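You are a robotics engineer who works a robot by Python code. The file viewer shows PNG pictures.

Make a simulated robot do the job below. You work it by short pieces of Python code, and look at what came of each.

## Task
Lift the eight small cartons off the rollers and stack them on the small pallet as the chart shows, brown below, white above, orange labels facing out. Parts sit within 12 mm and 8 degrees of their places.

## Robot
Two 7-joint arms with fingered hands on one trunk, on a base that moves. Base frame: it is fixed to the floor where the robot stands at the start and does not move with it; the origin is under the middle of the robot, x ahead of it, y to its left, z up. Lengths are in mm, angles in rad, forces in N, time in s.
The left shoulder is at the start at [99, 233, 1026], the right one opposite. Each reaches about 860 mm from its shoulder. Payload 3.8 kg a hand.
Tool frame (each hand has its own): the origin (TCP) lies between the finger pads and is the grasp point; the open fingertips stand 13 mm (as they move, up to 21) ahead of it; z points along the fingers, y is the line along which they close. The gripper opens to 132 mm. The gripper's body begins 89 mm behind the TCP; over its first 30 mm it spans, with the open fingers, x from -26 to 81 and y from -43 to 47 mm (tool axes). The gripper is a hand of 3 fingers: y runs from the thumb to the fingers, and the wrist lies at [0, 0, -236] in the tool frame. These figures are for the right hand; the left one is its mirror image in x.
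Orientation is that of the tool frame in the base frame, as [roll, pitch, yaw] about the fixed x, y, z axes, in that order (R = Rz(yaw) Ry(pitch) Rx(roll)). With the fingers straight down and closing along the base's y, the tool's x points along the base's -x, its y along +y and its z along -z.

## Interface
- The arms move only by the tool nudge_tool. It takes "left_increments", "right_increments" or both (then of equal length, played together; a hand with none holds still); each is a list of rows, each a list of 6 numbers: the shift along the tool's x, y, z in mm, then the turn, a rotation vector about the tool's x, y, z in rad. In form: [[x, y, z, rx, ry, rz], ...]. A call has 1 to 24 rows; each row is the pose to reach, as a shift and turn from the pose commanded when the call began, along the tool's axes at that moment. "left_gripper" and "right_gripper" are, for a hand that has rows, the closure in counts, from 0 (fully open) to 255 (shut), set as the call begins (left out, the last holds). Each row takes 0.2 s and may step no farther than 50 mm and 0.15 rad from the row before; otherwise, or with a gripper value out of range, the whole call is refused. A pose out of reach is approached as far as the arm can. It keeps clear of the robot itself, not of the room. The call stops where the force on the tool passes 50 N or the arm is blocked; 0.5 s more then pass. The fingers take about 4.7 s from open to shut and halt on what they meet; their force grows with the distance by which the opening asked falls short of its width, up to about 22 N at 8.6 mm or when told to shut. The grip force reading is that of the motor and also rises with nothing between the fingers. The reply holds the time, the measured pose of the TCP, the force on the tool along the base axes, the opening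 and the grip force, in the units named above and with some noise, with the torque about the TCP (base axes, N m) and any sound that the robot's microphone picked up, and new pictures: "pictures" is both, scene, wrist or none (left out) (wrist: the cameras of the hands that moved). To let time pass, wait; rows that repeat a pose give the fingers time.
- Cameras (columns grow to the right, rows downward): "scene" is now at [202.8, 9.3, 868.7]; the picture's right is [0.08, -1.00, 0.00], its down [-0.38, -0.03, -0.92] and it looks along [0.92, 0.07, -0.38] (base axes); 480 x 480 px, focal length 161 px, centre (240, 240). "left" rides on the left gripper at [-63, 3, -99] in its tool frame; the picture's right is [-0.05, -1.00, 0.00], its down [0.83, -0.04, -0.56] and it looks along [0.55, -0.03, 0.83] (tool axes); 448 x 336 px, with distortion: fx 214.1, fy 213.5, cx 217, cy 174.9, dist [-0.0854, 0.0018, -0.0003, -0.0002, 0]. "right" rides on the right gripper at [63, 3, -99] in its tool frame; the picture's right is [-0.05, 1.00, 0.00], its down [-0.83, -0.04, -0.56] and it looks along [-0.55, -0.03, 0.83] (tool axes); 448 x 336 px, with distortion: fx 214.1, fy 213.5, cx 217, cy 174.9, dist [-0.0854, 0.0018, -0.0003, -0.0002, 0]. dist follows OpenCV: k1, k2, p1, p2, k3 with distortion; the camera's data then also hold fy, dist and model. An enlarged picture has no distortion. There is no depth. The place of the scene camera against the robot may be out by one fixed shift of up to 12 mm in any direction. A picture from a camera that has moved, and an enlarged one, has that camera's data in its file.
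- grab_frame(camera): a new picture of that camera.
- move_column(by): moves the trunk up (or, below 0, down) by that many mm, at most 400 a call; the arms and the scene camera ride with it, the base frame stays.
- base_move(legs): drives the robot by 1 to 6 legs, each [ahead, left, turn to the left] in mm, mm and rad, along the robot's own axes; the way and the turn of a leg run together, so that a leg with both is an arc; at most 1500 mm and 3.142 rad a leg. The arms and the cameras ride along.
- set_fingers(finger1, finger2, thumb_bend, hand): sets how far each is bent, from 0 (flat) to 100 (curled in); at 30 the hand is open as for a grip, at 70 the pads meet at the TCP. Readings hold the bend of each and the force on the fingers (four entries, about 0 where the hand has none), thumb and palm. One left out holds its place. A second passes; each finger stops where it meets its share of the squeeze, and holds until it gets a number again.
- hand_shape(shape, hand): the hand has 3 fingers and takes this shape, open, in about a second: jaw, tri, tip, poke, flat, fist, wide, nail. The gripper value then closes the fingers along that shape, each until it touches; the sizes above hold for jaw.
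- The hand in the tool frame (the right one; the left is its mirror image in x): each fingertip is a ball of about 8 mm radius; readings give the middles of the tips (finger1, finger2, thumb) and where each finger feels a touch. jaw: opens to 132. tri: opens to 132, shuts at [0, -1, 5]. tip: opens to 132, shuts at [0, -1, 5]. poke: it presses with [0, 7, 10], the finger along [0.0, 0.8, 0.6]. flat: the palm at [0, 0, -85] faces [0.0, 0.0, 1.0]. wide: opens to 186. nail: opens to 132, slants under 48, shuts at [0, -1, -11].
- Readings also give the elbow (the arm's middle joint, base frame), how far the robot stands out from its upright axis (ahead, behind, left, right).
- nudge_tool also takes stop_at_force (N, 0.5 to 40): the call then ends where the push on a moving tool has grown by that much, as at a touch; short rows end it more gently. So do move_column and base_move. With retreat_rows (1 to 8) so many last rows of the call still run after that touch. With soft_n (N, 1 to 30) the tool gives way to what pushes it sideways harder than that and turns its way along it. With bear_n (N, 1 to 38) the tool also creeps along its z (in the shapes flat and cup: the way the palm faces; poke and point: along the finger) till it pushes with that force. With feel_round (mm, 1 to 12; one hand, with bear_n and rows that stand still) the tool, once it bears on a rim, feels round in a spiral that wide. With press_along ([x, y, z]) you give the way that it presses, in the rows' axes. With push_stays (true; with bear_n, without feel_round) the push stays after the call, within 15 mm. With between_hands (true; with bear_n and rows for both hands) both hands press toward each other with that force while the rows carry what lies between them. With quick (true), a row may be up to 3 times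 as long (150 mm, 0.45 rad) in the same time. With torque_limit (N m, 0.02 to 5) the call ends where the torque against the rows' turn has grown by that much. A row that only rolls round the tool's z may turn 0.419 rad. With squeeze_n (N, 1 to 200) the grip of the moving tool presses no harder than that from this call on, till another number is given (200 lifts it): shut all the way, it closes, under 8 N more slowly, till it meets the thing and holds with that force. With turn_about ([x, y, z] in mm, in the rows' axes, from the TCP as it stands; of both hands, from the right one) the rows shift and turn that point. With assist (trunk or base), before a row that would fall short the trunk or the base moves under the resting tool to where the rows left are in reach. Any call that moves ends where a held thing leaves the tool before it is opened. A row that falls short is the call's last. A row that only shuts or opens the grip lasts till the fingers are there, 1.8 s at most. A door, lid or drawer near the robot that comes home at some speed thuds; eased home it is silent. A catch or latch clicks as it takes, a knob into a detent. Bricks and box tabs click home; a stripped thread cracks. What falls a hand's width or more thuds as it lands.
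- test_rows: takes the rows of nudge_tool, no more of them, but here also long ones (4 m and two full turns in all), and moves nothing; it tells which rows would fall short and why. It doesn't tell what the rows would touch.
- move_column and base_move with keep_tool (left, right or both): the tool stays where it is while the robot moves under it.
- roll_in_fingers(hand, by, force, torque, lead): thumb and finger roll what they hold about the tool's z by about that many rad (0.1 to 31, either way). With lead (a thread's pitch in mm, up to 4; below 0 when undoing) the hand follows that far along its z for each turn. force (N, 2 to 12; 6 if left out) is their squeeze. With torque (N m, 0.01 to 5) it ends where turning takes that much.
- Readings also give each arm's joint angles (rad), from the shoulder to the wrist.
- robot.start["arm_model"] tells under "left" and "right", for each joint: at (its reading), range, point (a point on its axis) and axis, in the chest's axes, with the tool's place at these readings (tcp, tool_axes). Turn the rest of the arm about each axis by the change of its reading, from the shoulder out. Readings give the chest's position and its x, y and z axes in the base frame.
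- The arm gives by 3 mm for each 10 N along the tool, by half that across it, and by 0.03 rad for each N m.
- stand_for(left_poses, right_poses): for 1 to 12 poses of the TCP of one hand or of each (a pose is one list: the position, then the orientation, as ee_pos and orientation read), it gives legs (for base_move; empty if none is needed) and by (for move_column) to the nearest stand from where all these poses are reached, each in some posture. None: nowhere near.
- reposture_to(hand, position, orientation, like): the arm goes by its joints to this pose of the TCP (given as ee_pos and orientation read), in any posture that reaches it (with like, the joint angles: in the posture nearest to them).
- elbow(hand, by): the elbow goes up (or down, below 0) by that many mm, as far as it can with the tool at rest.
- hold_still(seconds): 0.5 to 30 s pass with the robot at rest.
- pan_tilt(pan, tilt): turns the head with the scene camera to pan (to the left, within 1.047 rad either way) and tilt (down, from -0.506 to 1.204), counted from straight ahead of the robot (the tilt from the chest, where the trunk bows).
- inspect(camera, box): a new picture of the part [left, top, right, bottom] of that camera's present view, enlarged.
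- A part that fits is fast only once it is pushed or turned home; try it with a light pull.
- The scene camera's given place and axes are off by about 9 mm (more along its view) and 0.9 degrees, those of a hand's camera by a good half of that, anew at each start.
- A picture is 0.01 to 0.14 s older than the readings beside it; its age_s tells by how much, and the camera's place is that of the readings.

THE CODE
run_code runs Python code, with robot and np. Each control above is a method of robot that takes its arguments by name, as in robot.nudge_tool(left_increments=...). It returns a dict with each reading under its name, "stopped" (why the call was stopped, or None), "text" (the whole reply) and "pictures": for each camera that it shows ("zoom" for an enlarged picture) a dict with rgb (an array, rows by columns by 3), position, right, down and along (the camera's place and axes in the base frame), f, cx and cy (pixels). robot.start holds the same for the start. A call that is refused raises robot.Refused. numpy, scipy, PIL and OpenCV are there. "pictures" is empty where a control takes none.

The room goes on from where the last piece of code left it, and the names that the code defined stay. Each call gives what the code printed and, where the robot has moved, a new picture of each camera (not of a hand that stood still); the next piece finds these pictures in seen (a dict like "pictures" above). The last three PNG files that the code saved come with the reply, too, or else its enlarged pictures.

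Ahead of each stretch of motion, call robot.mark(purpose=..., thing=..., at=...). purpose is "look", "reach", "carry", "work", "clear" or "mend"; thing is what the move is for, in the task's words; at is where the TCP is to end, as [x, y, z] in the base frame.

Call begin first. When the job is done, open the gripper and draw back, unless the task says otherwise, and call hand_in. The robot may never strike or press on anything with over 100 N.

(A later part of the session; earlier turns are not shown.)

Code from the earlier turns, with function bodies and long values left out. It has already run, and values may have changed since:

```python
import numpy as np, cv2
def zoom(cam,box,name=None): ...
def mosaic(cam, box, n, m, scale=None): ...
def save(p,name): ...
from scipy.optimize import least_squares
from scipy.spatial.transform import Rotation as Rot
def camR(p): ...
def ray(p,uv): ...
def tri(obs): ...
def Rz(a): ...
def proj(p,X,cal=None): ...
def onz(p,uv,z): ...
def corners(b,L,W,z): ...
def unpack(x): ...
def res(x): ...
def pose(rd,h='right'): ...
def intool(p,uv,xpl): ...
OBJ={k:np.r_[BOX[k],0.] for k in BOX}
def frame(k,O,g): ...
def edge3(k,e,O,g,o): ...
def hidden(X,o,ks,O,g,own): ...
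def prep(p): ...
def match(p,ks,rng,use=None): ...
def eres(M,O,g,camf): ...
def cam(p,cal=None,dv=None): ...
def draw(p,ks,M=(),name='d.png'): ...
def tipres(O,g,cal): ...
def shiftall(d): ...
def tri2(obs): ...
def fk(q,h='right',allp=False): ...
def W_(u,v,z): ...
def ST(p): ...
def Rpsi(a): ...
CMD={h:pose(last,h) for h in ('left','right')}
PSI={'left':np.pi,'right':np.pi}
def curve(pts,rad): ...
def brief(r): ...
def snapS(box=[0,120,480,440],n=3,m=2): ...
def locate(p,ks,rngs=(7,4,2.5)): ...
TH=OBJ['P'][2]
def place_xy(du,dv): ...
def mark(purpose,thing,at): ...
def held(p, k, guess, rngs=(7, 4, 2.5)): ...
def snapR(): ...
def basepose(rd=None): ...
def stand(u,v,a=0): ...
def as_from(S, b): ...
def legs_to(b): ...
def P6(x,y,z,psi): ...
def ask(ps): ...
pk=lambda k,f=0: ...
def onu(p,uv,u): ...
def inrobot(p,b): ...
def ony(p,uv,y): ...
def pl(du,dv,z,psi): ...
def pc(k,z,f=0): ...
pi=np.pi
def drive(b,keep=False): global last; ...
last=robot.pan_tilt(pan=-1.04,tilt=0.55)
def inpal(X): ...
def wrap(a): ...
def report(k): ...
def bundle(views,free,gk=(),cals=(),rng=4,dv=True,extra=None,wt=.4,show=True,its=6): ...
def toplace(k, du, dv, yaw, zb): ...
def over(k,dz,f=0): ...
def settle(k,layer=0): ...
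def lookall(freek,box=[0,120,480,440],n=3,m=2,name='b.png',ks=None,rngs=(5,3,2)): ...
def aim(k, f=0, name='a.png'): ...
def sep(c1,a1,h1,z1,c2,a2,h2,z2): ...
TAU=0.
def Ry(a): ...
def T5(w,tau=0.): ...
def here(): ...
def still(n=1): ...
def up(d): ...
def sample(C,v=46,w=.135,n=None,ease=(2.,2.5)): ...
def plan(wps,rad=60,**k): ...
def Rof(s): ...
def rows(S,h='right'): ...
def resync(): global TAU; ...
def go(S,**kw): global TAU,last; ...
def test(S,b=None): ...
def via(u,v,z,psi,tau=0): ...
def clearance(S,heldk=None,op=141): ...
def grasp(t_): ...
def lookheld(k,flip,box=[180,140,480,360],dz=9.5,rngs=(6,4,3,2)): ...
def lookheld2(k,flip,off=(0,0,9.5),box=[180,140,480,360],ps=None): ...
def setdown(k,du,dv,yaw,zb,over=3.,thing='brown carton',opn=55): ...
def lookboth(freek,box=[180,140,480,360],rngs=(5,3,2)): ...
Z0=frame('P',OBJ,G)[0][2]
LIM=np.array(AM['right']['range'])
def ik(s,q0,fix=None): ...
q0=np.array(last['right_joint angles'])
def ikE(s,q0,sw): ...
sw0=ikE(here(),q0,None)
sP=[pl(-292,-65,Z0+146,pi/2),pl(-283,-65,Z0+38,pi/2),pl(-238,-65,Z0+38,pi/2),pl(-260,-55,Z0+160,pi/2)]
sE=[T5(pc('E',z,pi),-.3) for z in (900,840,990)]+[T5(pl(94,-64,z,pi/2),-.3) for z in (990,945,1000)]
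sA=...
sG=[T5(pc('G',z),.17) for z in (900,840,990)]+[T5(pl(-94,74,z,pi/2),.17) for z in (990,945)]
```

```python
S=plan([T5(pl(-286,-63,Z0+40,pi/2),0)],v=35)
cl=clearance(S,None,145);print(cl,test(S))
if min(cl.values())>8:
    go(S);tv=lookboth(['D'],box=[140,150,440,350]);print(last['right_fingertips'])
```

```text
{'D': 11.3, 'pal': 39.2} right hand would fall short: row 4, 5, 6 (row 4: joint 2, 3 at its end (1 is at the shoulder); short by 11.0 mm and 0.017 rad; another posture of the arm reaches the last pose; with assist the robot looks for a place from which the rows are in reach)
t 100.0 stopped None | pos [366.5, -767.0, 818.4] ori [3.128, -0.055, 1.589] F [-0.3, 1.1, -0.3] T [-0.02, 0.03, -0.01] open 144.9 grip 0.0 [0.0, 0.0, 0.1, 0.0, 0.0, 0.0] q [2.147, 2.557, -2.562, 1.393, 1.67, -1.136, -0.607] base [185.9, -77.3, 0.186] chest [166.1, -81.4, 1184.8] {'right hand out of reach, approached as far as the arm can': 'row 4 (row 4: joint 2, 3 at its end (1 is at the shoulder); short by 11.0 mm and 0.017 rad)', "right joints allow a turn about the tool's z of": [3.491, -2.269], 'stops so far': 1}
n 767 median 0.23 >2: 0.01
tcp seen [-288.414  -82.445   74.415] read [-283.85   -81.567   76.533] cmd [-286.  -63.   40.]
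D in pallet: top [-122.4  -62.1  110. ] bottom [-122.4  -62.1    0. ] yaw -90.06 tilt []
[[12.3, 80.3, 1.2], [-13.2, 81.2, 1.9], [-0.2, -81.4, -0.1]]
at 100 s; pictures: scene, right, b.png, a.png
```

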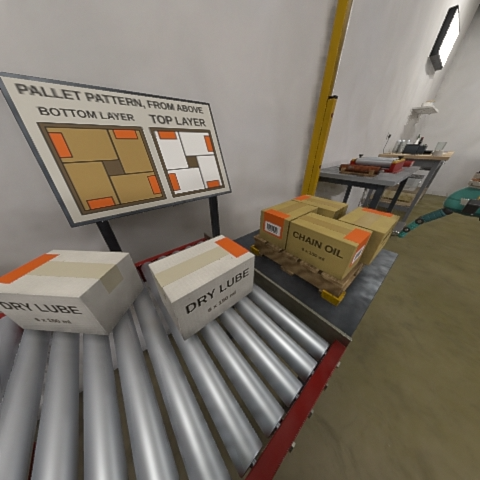

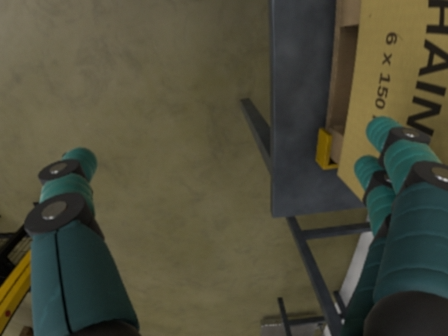

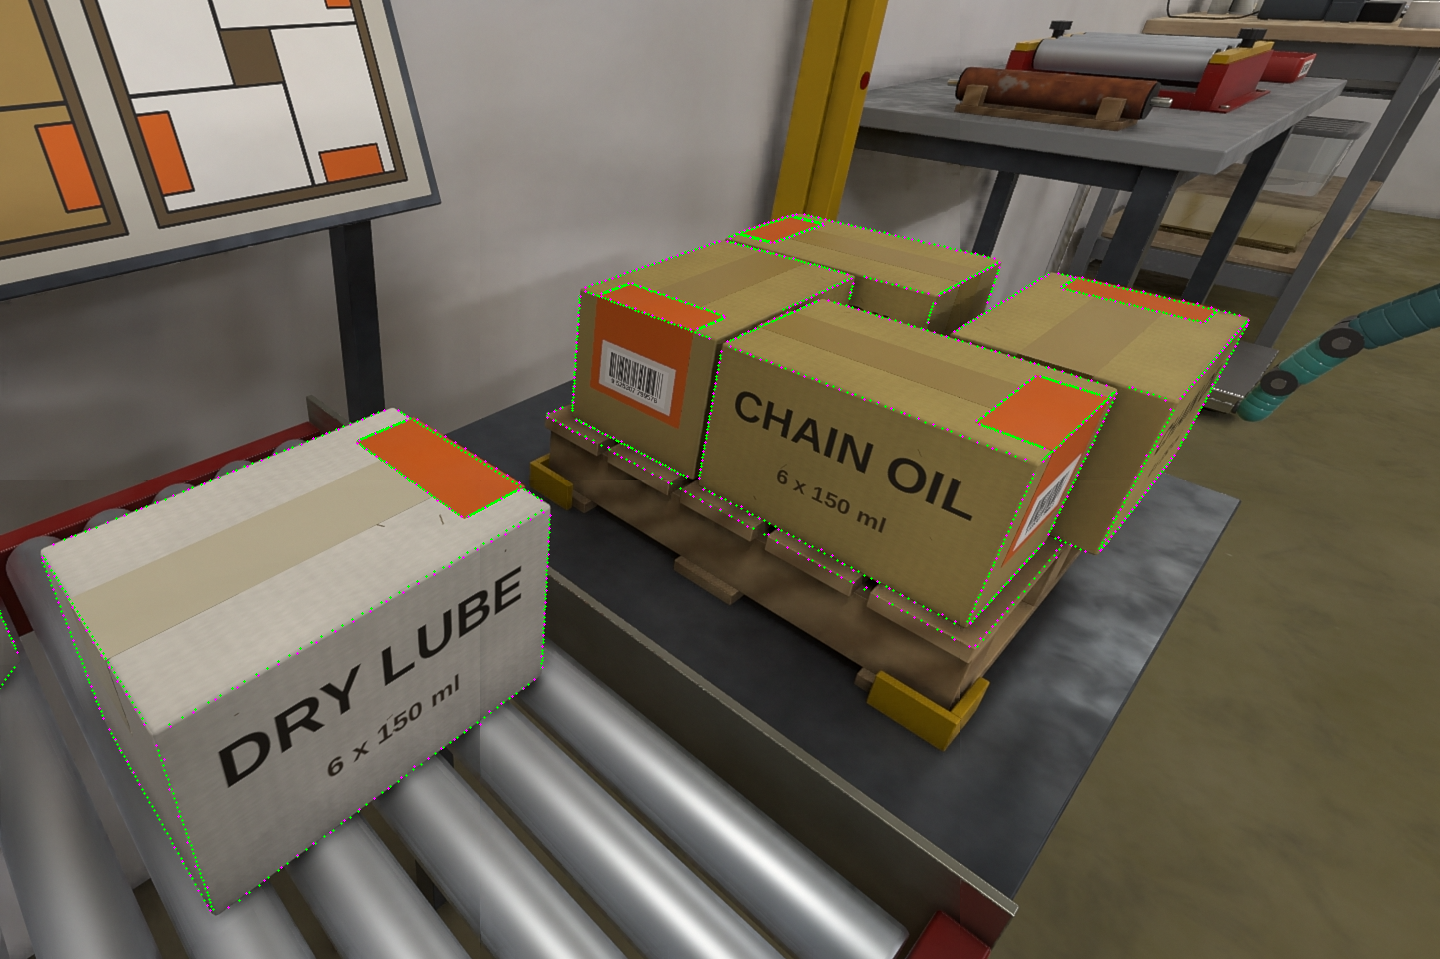

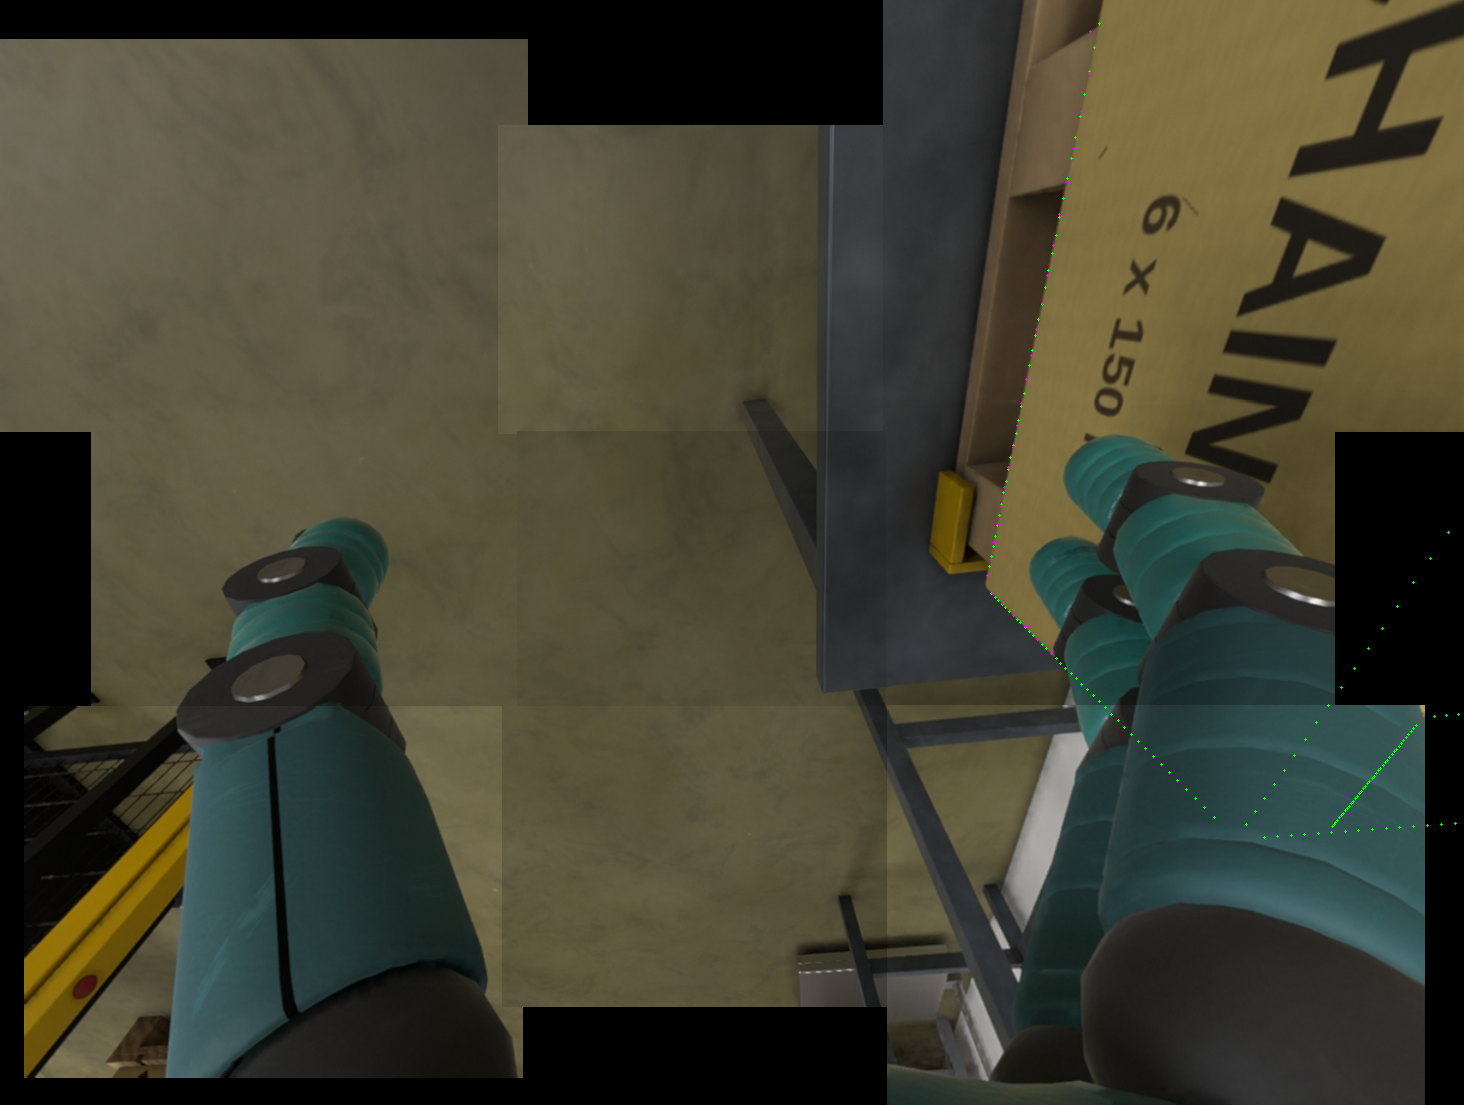

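```python
print(last['text'][:50],[l for l in last['text'].split('\n') if 'reach' in l or 'command' in l])
def cmdpose():
    r=robot.test_rows(right_increments=[[0,0,0,0,0,0]]);k=[a for a in r if 'fingertips' in a][0]
    return np.array(r[k])
tp,tR=pose(last);print(cmdpose(),tp+np.array(last['right_fingertips'])@tR.T)
def Rx(a): return np.array([[1,0,0],[0,np.cos(a),-np.sin(a)],[0,np.sin(a),np.cos(a)]])
RHO=0.
def Rof(s): return Rpsi(s[3])@Ry(s[4])@Rx(s[5] if len(s)>5 else 0)
def T6(w): return np.r_[w,np.zeros(6-len(w))]
def T5(w,tau=0.,rho=0.): return np.r_[np.array(w,float)[:4],tau,rho]
def here(): return np.r_[CMD['right'][0],PSI['right'],TAU,RHO]
def up(d): return np.array([0,0,d,0,0,0.])
def sh(u,v,z=0): return np.r_[W_(u,v,z),0,0,0]
def plan(wps,rad=60,**k): return sample(curve([here()]+[T6(w) for w in wps],rad),**k)
def resync():
    global TAU,RHO
    for h in CMD:
        CMD[h]=pose(last,h);R=CMD[h][1];ps=np.arctan2(R[1,0],R[0,0]);PSI[h]=PSI[h]+wrap(ps-PSI[h])
    R=CMD['right'][1];TAU=float(np.arcsin(R[2,0]));Q=(Rpsi(PSI['right'])@Ry(TAU)).T@R;RHO=float(np.arctan2(Q[2,1],Q[1,1]))
def test(S,b=None):
    S=np.array([T6(w) for w in S])
    if b is not None: S=as_from(S,b)
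    t=robot.test_rows(right_increments=rows(S))['text']
    return '\n'.join(l for l in t.split('\n') if 'fingertips' not in l)
def go(S,**kw):
    global last,TAU,RHO
    assert len(S)<=24
    if len(S)>1:
        ts=test(S);assert ts.startswith('every'),ts
    last=robot.nudge_tool(right_increments=rows(S),**kw);e=S[-1]
    CMD['right']=(e[:3].copy(),Rof(e));PSI['right']=e[3];TAU=e[4];RHO=e[5]
    if last['stopped']: resync()
    brief(last)
    if 'out of reach' in last['text']: resync();raise RuntimeError('fell short')
    return last
resync();print(here())
q0=np.array(last['right_joint angles']);print(ikE(here(),q0,None))
for tau,rho in ((0,.12),(0,.2),(.15,.2),(-.15,.2),(.15,.12),(.3,.12)):
    s=T5(pl(-280,-61,Z0+28,pi/2),tau,rho);q=q0;best=[]
    for sw in np.arange(1.7,.7,-.1):
        q,e,el=ikE(s,q,sw);best.append((min((q-LIM[:,0]).min(),(LIM[:,1]-q).min()).round(3),round(sw,1),q.round(2)))
    S=plan([s],v=25);S=np.vstack([S,[s+sh(d,0) for d in (10,20,30,42)]])
    print(tau,rho,max(best,key=lambda b:b[0]),test(S)[:100])
```

```text
time: 100.0
left_ee_pos: [301.9, 444.4, 1145.8]
le ['right hand out of reach, approached as far as the arm can: row 4 (row 4: joint 2, 3 at its end (1 is at the shoulder); short by 11.0 mm and 0.017 rad)']
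[[ 444. -754.  819.]
 [ 445. -778.  818.]
 [ 282. -768.  818.]] [[ 446.572 -753.253  818.968]
 [ 447.944 -778.656  816.879]
 [ 285.122 -768.626  817.384]]
[ 366.5   -767.     818.4      1.589    0.055   -0.014]
1.2273889556999376
0 0.12 (np.float64(-0.131), np.float64(1.5), array([ 2.45,  2.7 , -2.65,  1.41,  1.26, -1.32, -0.51])) right hand would fall short: row 1, 2, 3, 4, 5, 6, 7, 8, 9 (row 1: joint 2, 3 at its end (1 is at th
0 0.2 (np.float64(-0.143), np.float64(1.5), array([ 2.51,  2.66, -2.71,  1.37,  1.23, -1.38, -0.48])) right hand would fall short: row 1, 2, 3, 4, 5, 6, 7, 8, 9 (row 1: joint 2, 3 at its end (1 is at th
0.15 0.2 (np.float64(-0.138), np.float64(1.6), array([ 2.64,  2.67, -2.7 ,  1.16,  1.3 , -1.5 , -0.67])) right hand would fall short: row 1, 2, 3, 4, 5, 6, 7, 8, 9 (row 1: joint 2, 3 at its end (1 is at th
-0.15 0.2 (np.float64(-0.138), np.float64(1.5), array([ 2.45,  2.7 , -2.69,  1.53,  1.06, -1.34, -0.31])) right hand would fall short: row 1, 2, 3, 4, 5, 6, 7, 8, 9 (row 1: joint 2, 3 at its end (1 is at th
0.15 0.12 (np.float64(-0.132), np.float64(1.6), array([ 2.58,  2.7 , -2.65,  1.2 ,  1.34, -1.45, -0.69])) right hand would fall short: row 1, 2, 3, 4, 5, 6, 7, 8, 9 (row 1: joint 2, 3 at its end (1 is at th
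0.3 0.12 (np.float64(-0.115), np.float64(1.7), array([ 2.75,  2.68, -2.67,  0.93,  1.37, -1.58, -0.88])) right hand would fall short: row 1, 2, 3, 4, 5, 6, 7, 8, 9 (row 1: joint 2, 3 at its end (1 is at th
at 100 s; pictures: scene
```

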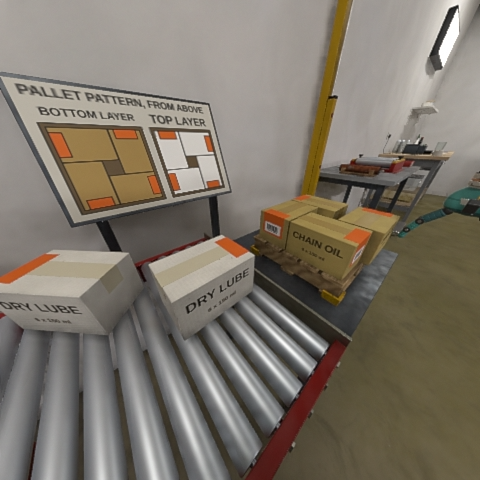

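```python
for z_ in (70,76,82,88):
  for tau,rho in ((.055,0),(.15,0)):
    s=T5(pl(-276,-61.5,Z0+z_,pi/2),tau,rho);q=q0;best=[]
    for sw in np.arange(1.5,1,-.05):
        q,e,el=ikE(s,q,sw);best.append((min((q-LIM[:,0]).min(),(LIM[:,1]-q).min()).round(3),round(sw,2)))
    S=plan([s],v=15,ease=(1,1));S=np.vstack([S,[s+sh(d,0) for d in (10,20,30,42)]])
    print(z_,tau,rho,max(best),test(S)[:100])
```

```text
70 0.055 0 (np.float64(-0.009), np.float64(1.25)) right hand would fall short: row 2, 3, 4, 5, 6, 7 (row 2: joint 2, 3 at its end (1 is at the shoulde
70 0.15 0 (np.float64(-0.029), np.float64(1.35)) right hand would fall short: row 2, 3, 4, 5, 6, 7 (row 2: joint 2, 3 at its end (1 is at the shoulde
76 0.055 0 (np.float64(0.0), np.float64(1.2)) right hand would fall short: row 5, 6, 7 (row 5: joint 2, 3 at its end (1 is at the shoulder); short
76 0.15 0 (np.float64(-0.014), np.float64(1.3)) right hand would fall short: row 2, 3, 4, 5, 6, 7 (row 2: joint 2, 3 at its end (1 is at the shoulde
82 0.055 0 (np.float64(0.023), np.float64(1.2)) right hand would fall short: row 7 (row 7: joint 2, 3 at its end (1 is at the shoulder); short by 7.
82 0.15 0 (np.float64(0.001), np.float64(1.3)) right hand would fall short: row 5, 6, 7 (row 5: joint 2, 3 at its end (1 is at the shoulder); short
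88 0.055 0 (np.float64(0.037), np.float64(1.15)) every row is in reach
88 0.15 0 (np.float64(0.014), np.float64(1.25)) right hand would fall short: row 7 (row 7: joint 2, 3 at its end (1 is at the shoulder); short by 9.
at 100 s; pictures: scene
```

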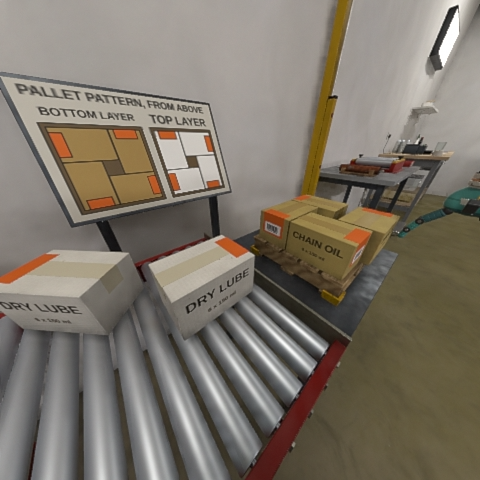

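```python
s=T5(pl(-276,-61.3,Z0+91,pi/2),0,0)
S=np.vstack([plan([s],v=12,ease=(1,1)),[s+sh(d,0) for d in (8,16,24,31,36,38.5)]])
print(test(S))
mark('work','brown carton',S[-1])
go(S,stop_at_force=20)
tv=lookboth(['D','C'],box=[140,150,440,350])
```

```text
every row is in reach
t 103.2 stopped None | pos [406.5, -744.8, 832.2] ori [-3.133, 0.0, 1.651] F [-3.0, -0.3, -0.3] T [-0.01, 0.06, -0.04] open 145.8 grip 0.0 [2.0, 1.1, 0.1, 0.0, 0.1, 0.0] q [1.89, 2.321, -2.562, 1.536, 1.829, -0.915, -0.496] base [185.9, -77.3, 0.186] chest [165.7, -81.3, 1185.0] {'right_touch': [[11.3, 89.4, 0.8], [-11.0, 89.0, 1.5], None], "right joints allow a turn about the tool's z of": [3.665, -2.443], 'stops so far': 1}
n 685 median 0.24 >2: 0.05
tcp seen [-239.736  -61.345   88.68 ] read [-242.086  -62.898   90.333] cmd [-237.5  -61.3   91. ]
D in pallet: top [-119.1  -64.5  110. ] bottom [-119.1  -64.5    0. ] yaw -88.26 tilt []
C in pallet: top [ 61.4 -91.6 110. ] bottom [ 61.4 -91.6   0. ] yaw 0.01 tilt []
at 103 s; pictures: scene, right, b.png, a.png
```

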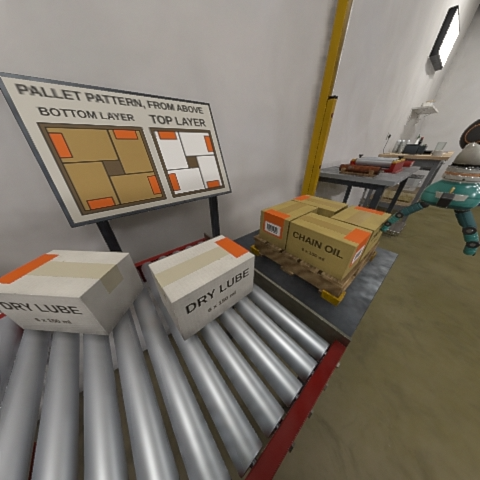

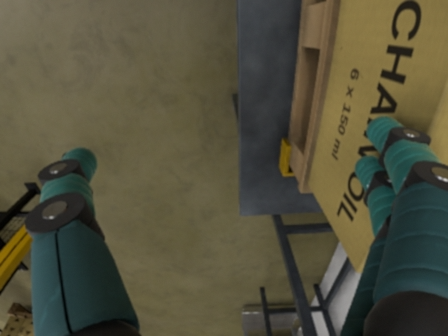

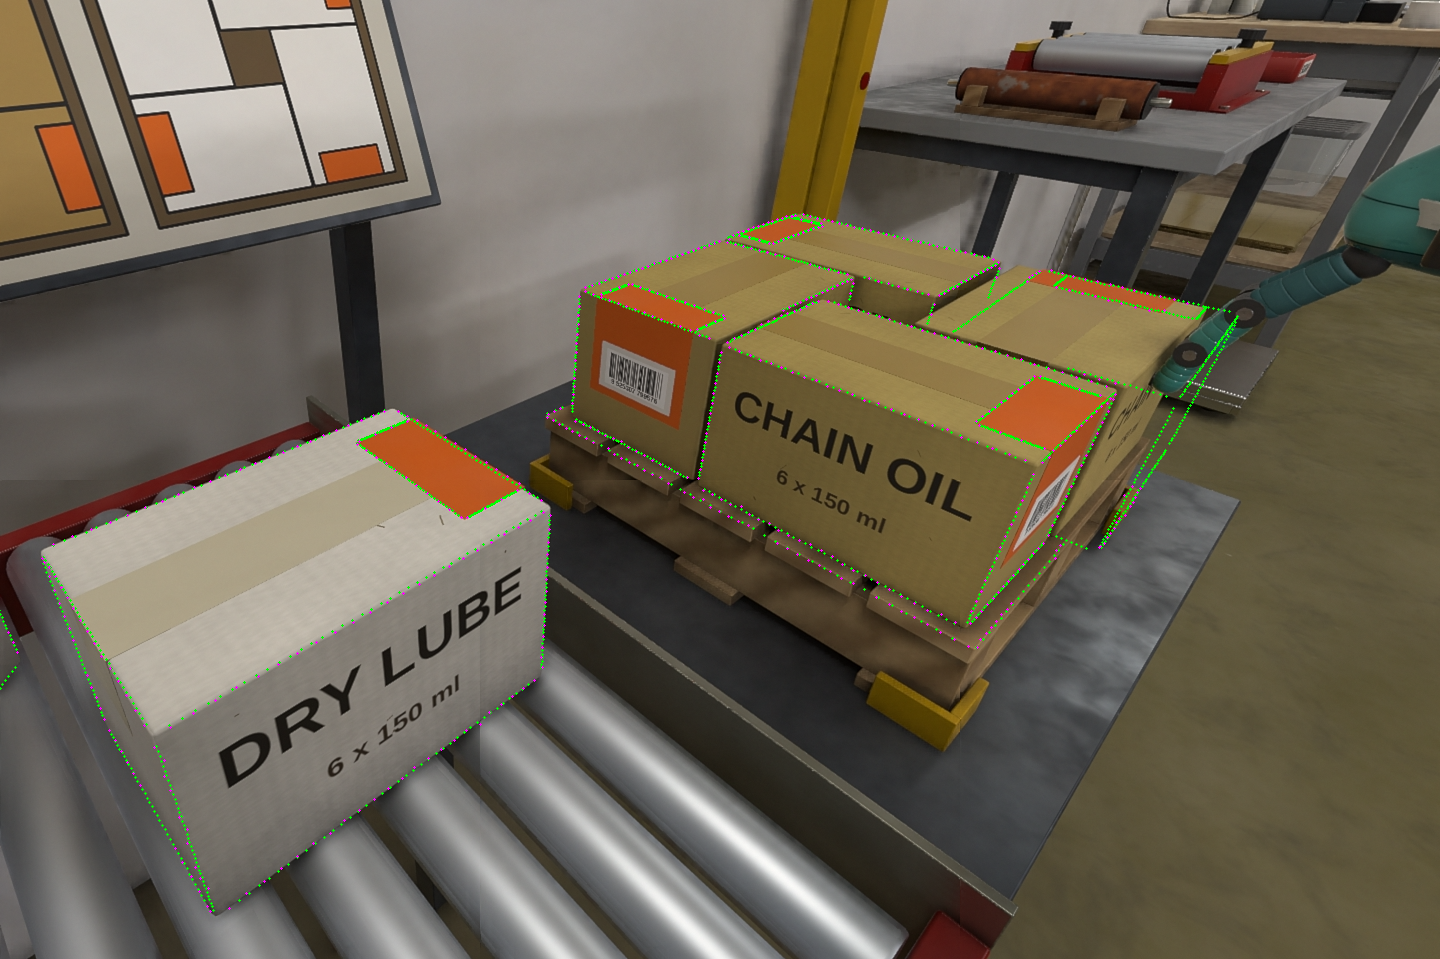

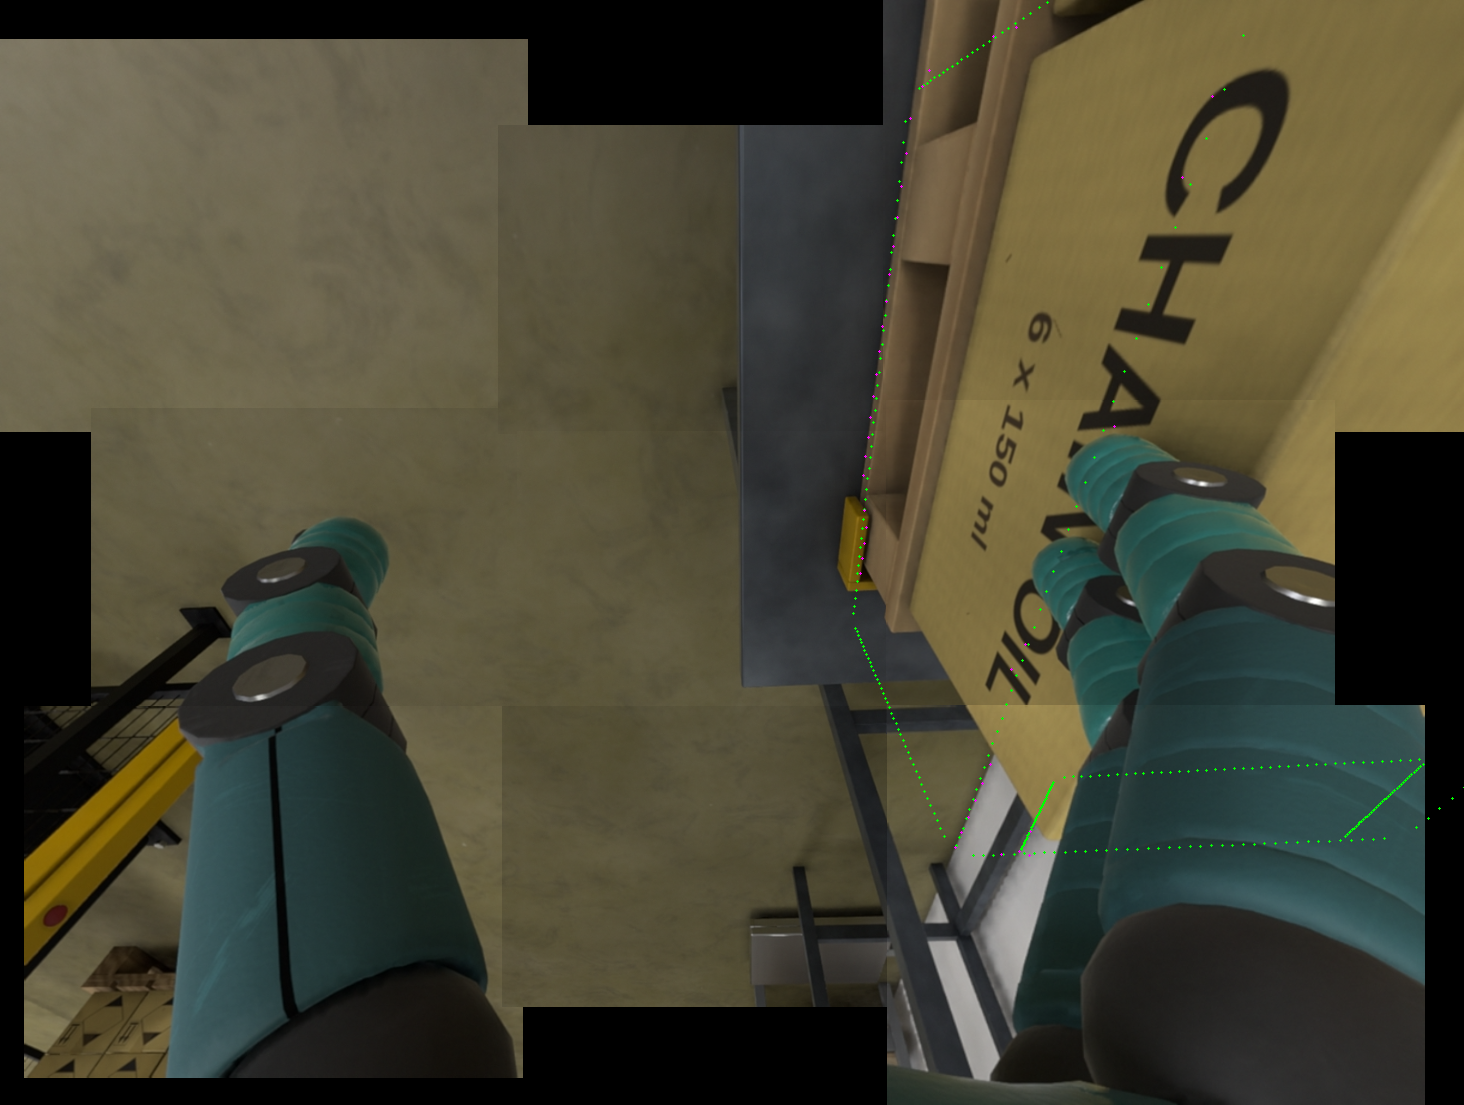

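```python
OBJ['D'][:3]=np.r_[place_xy(-96,-62),TH-pi/2];OBJ['C'][:3]=np.r_[place_xy(61.7,-93.1),TH-.006]
tv=lookboth(['D'],box=[140,150,440,350])
```

```text
n 779 median 0.29 >2: 0.01
tcp seen [-248.37   -63.019   89.259] read [-242.086  -62.898   90.333] cmd [-237.5  -61.3   91. ]
D in pallet: top [-99.9 -63.2 110. ] bottom [-99.9 -63.2   0. ] yaw -90.15 tilt []
at 103 s; pictures: b.png, a.png
```

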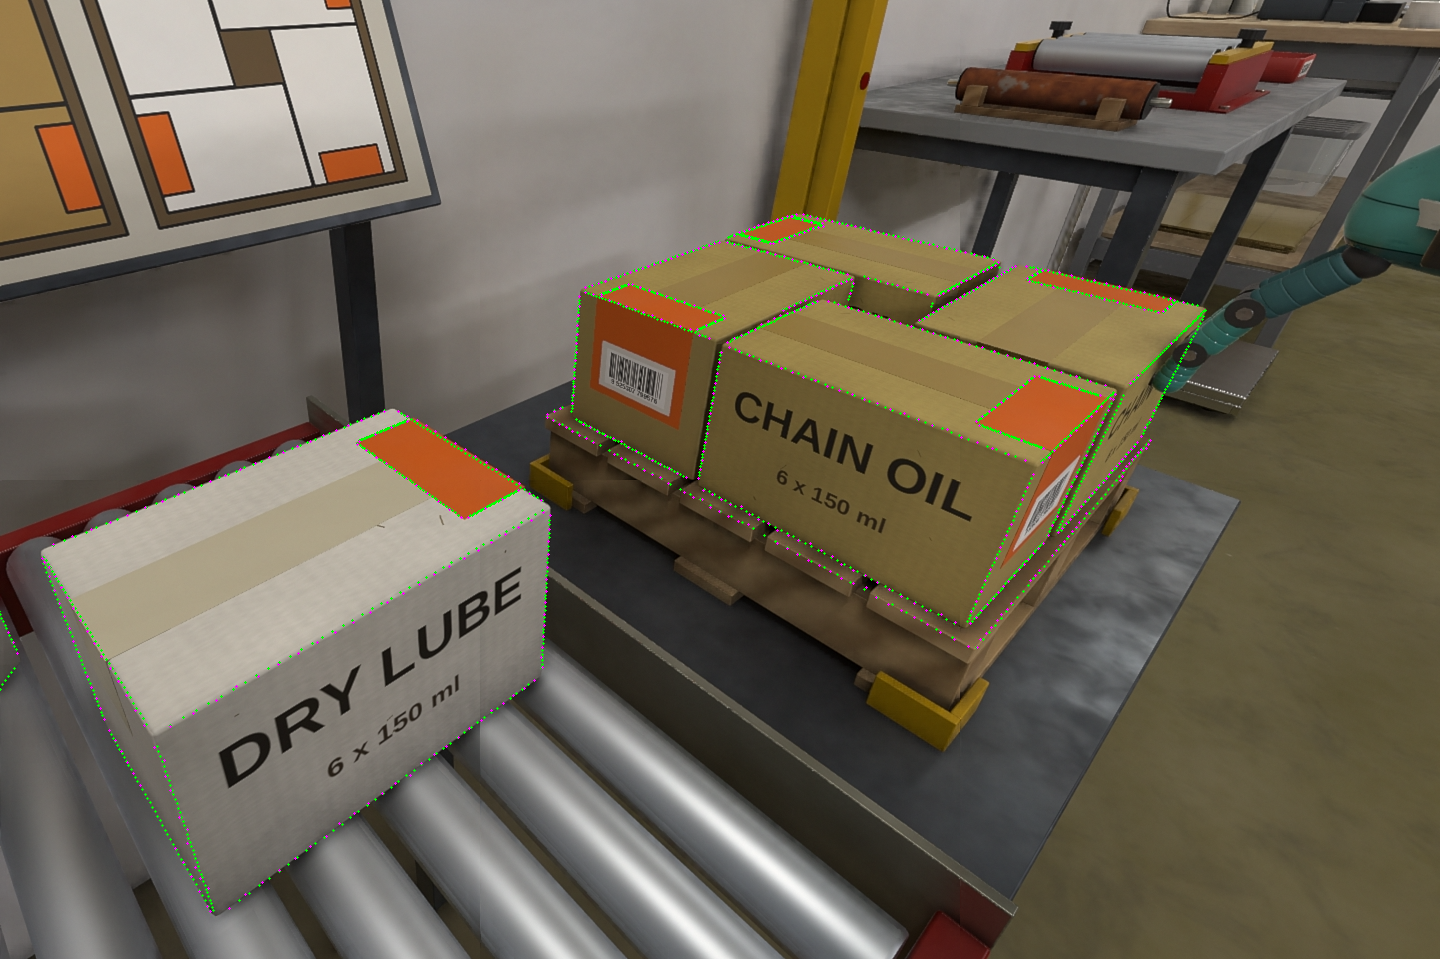

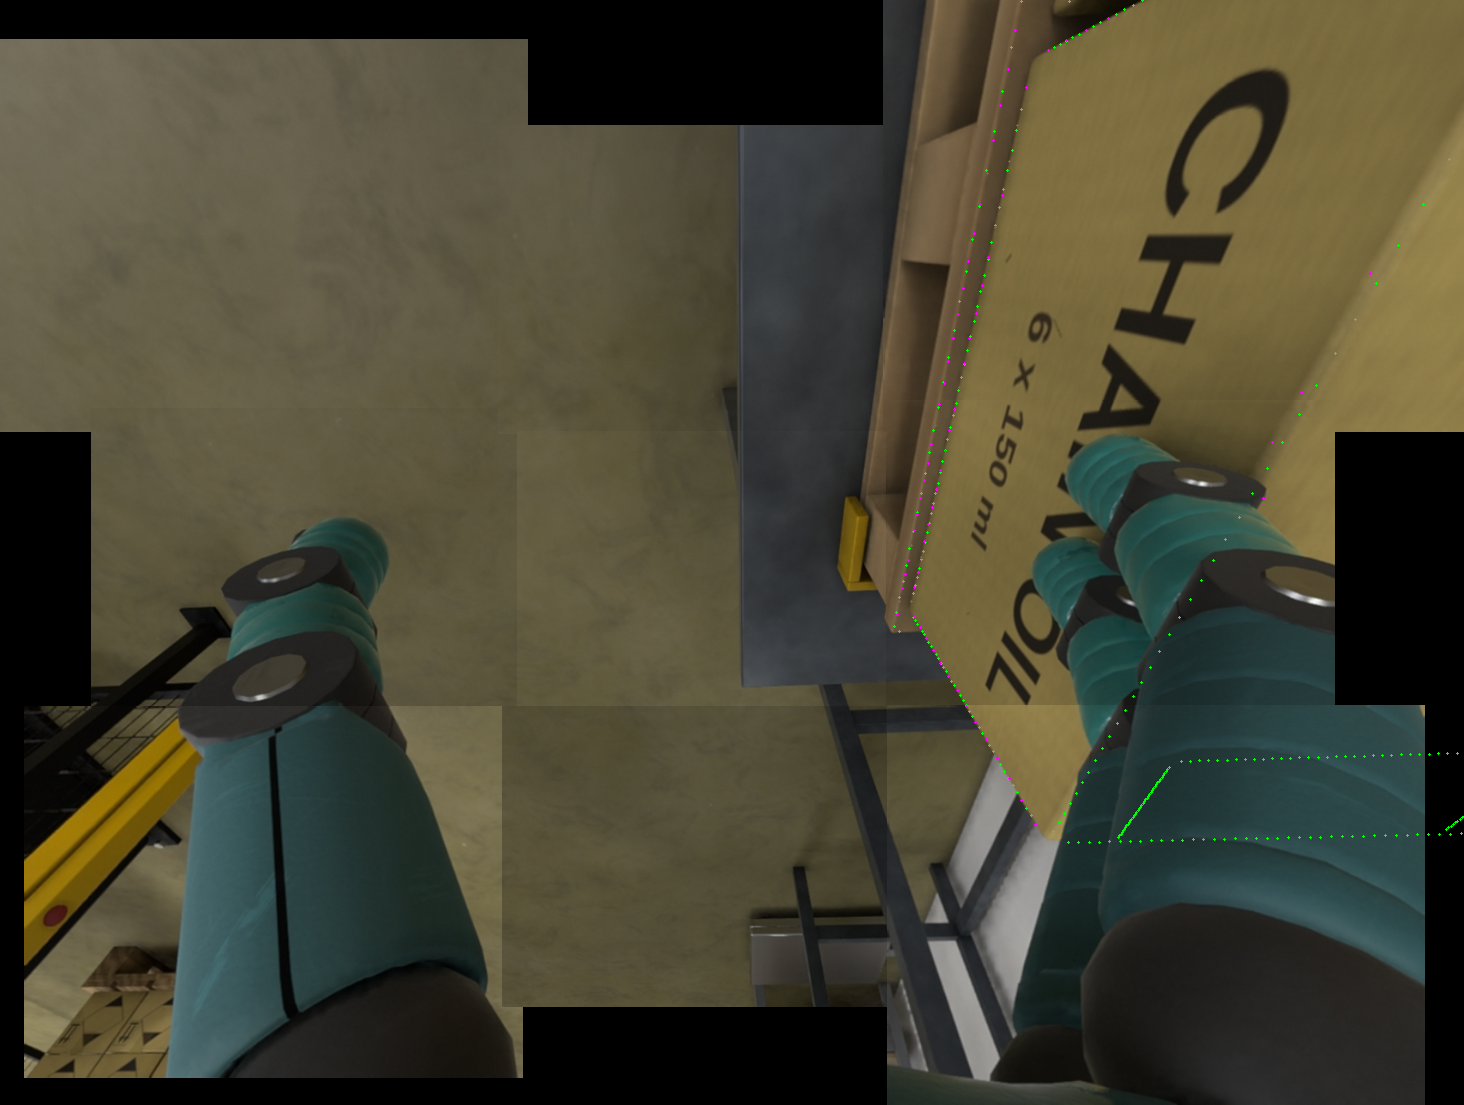

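```python
p=here();S=np.array([p+sh(3.5,.5,.5),p+sh(6,1,1),p+sh(7.5,1,1)])
mark('work','brown carton',S[-1])
go(S,stop_at_force=15)
OBJ['D'][:2]=place_xy(-92.5,-62.5)
tv=lookboth(['D'],box=[140,150,440,350])
S=plan([here()+sh(-22,8,22),here()+sh(-15,50,85),T5(over('E',70,pi),-.3),T5(over('E',34,pi),-.3)],rad=[15,(35,80),(80,30)])
print(len(S),clearance(S[1:],None,145),test(S));print([inpal(s[:3]).round() for s in S])
print(test(list(S)+sE[1:]))
```

```text
t 104.2 stopped None | pos [412.5, -742.5, 832.7] ori [-3.136, -0.001, 1.651] F [-3.5, -1.7, 0.5] T [0.0, -0.03, 0.04] open 145.9 grip 0.0 [2.4, 1.6, 0.1, 0.0, 0.0, 0.1] q [1.794, 2.25, -2.548, 1.538, 1.918, -0.846, -0.508] base [185.9, -77.3, 0.186] chest [165.1, -80.8, 1184.2] {'right_touch': [[12.6, 89.5, 0.9], [-10.7, 89.8, 1.4], None], "right joints allow a turn about the tool's z of": [3.665, -2.443], 'stops so far': 1}
n 763 median 0.27 >2: 0.02
tcp seen [-242.192  -61.176   88.986] read [-235.91   -61.123   90.833] cmd [-230.   -60.3   92. ]
D in pallet: top [-93.2 -62.4 110. ] bottom [-93.2 -62.4   0. ] yaw -90.38 tilt []
17 {'D': -15.9, 'E': 24.4, 'H': 44.7} every row is in reach
[array([-240.,  -57.,  102.]), array([-250.,  -42.,  129.]), array([-244.,  -16.,  161.]), array([-226.,   21.,  175.]), array([-204.,   58.,  178.]), array([-182.,   95.,  178.]), array([-159.,  132.,  178.]), array([-137.,  169.,  178.]), array([-115.,  206.,  179.]), array([-93., 243., 179.]), array([-70., 280., 179.]), array([-48., 317., 180.]), array([-26., 355., 180.]), array([ -3., 392., 180.]), array([ 19., 428., 174.]), array([ 29., 445., 157.]), array([ 29., 446., 145.])]
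every row is in reach
at 104 s; pictures: scene, right, b.png, a.png
```

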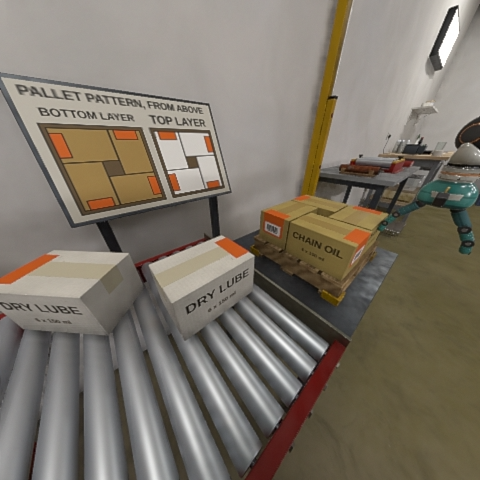

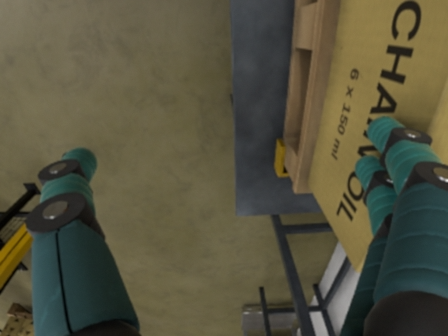

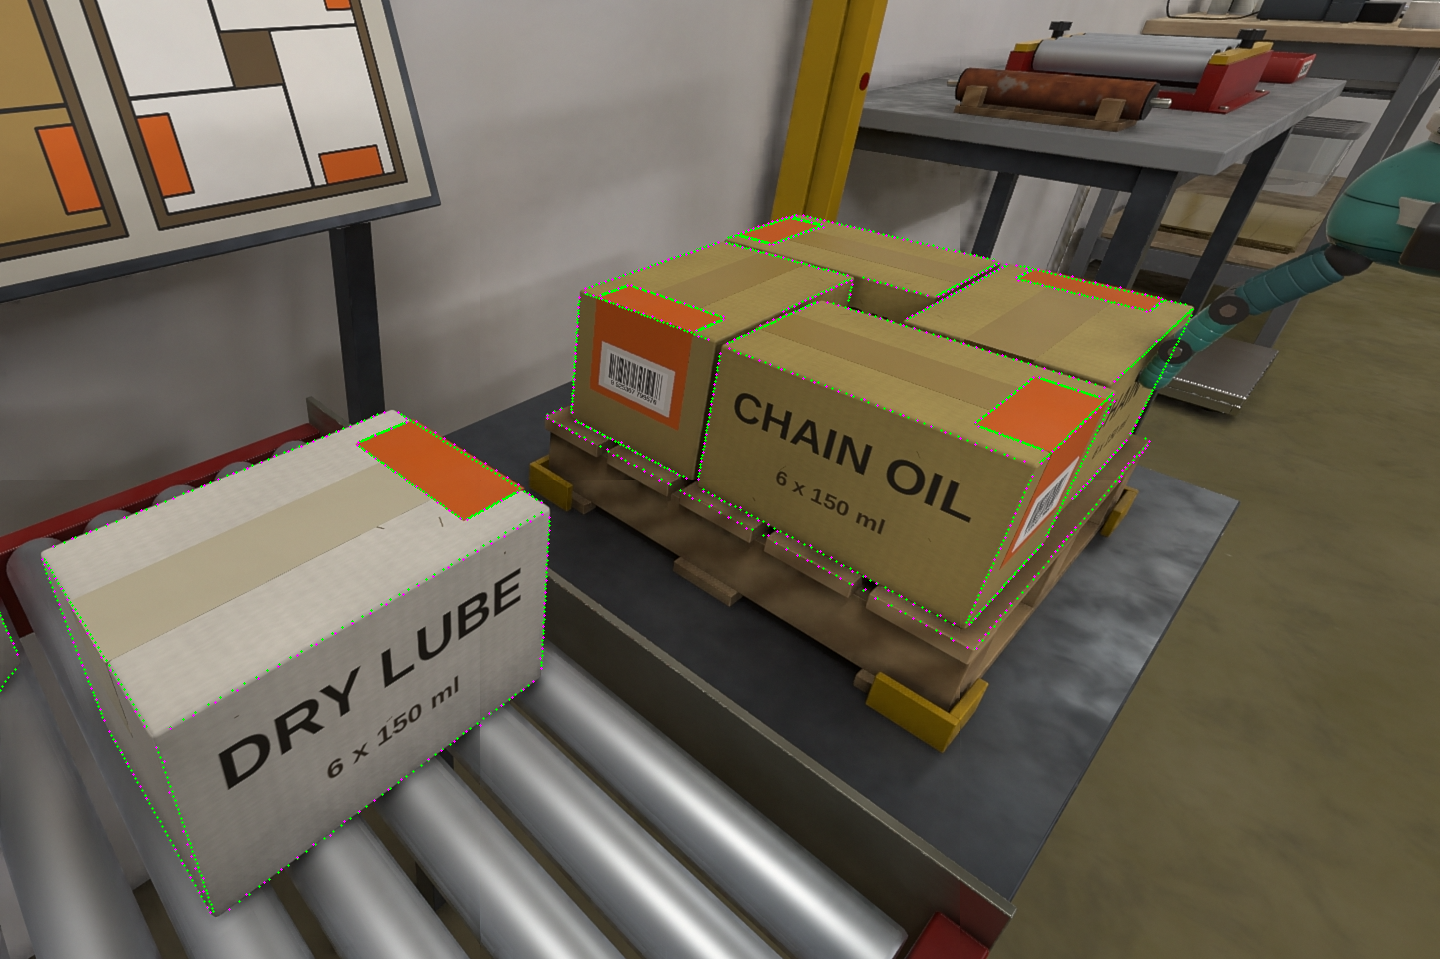

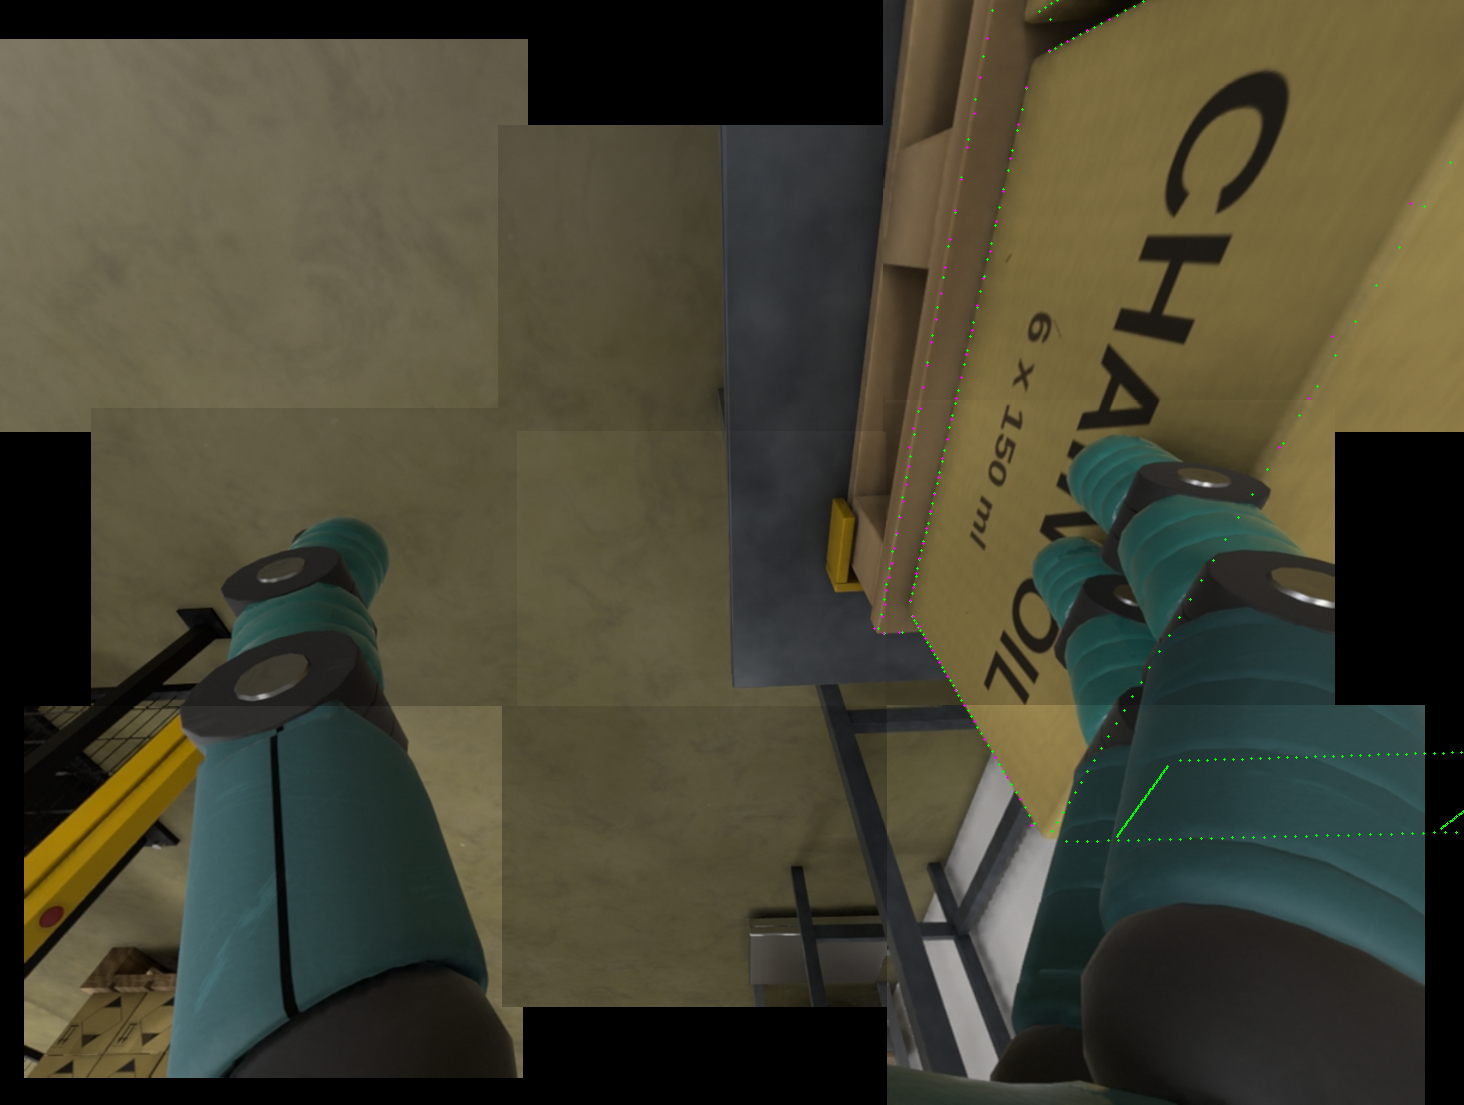

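```python
OFF=W_(3,0,0)[:2]
S=plan([here()+sh(-26,3,10),here()+sh(-18,45,85),T5(over('E',70,pi),-.3),T5(over('E',34,pi),-.3)],rad=[(14,25),(35,80),(80,30)])
mark('reach','white carton',over('E',-12))
go(S)
S15=lookall(['C','B','H','D'],box=[100,150,460,390]);g_,R11=aim('E',pi);print(g_,here())
```

```text
t 108.6 stopped None | pos [637.1, -216.2, 885.6] ori [-3.141, 0.305, 1.677] F [-0.9, -0.4, 0.8] T [0.0, 0.0, 0.0] open 145.9 grip 0.0 [0.0, 0.0, 0.1, 0.1, 0.0, 0.1] q [1.555, 0.949, -1.593, 1.855, 1.468, -1.517, 1.318] base [185.9, -77.3, 0.186] chest [165.7, -80.6, 1184.1] {"right joints allow a turn about the tool's z of": [1.745, -4.189], 'stops so far': 1}
n 715 median 0.21 >2: 0.01
scene dv world [-0.661 -2.426 -0.029] [ 0.001 -0.001  0.003]
C in pallet: top [ 63.4 -91.9 110. ] bottom [ 63.4 -91.9   0. ] yaw -0.13 tilt []
B in pallet: top [ 90.4  61.4 110. ] bottom [90.4 61.4  0. ] yaw 90.21 tilt []
H in pallet: top [-65.2  93.7 110. ] bottom [-65.2  93.7   0. ] yaw 179.74 tilt []
D in pallet: top [-91.3 -62.9 110. ] bottom [-91.3 -62.9   0. ] yaw -90.26 tilt []
n 555 median 0.35 >2: 0.06
hand cam: centre [ 633.907 -212.571  852.028] minus model [ 0.832  1.629 -0.642] in tool [13.846 -2.772 30.839] yaw 0.0038275155964511143
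[ 632.872 -210.313  853.097    1.687] [ 636.064 -213.942  886.669    1.683   -0.3      0.   ]
at 109 s; pictures: scene, right, b.png, a.png
```

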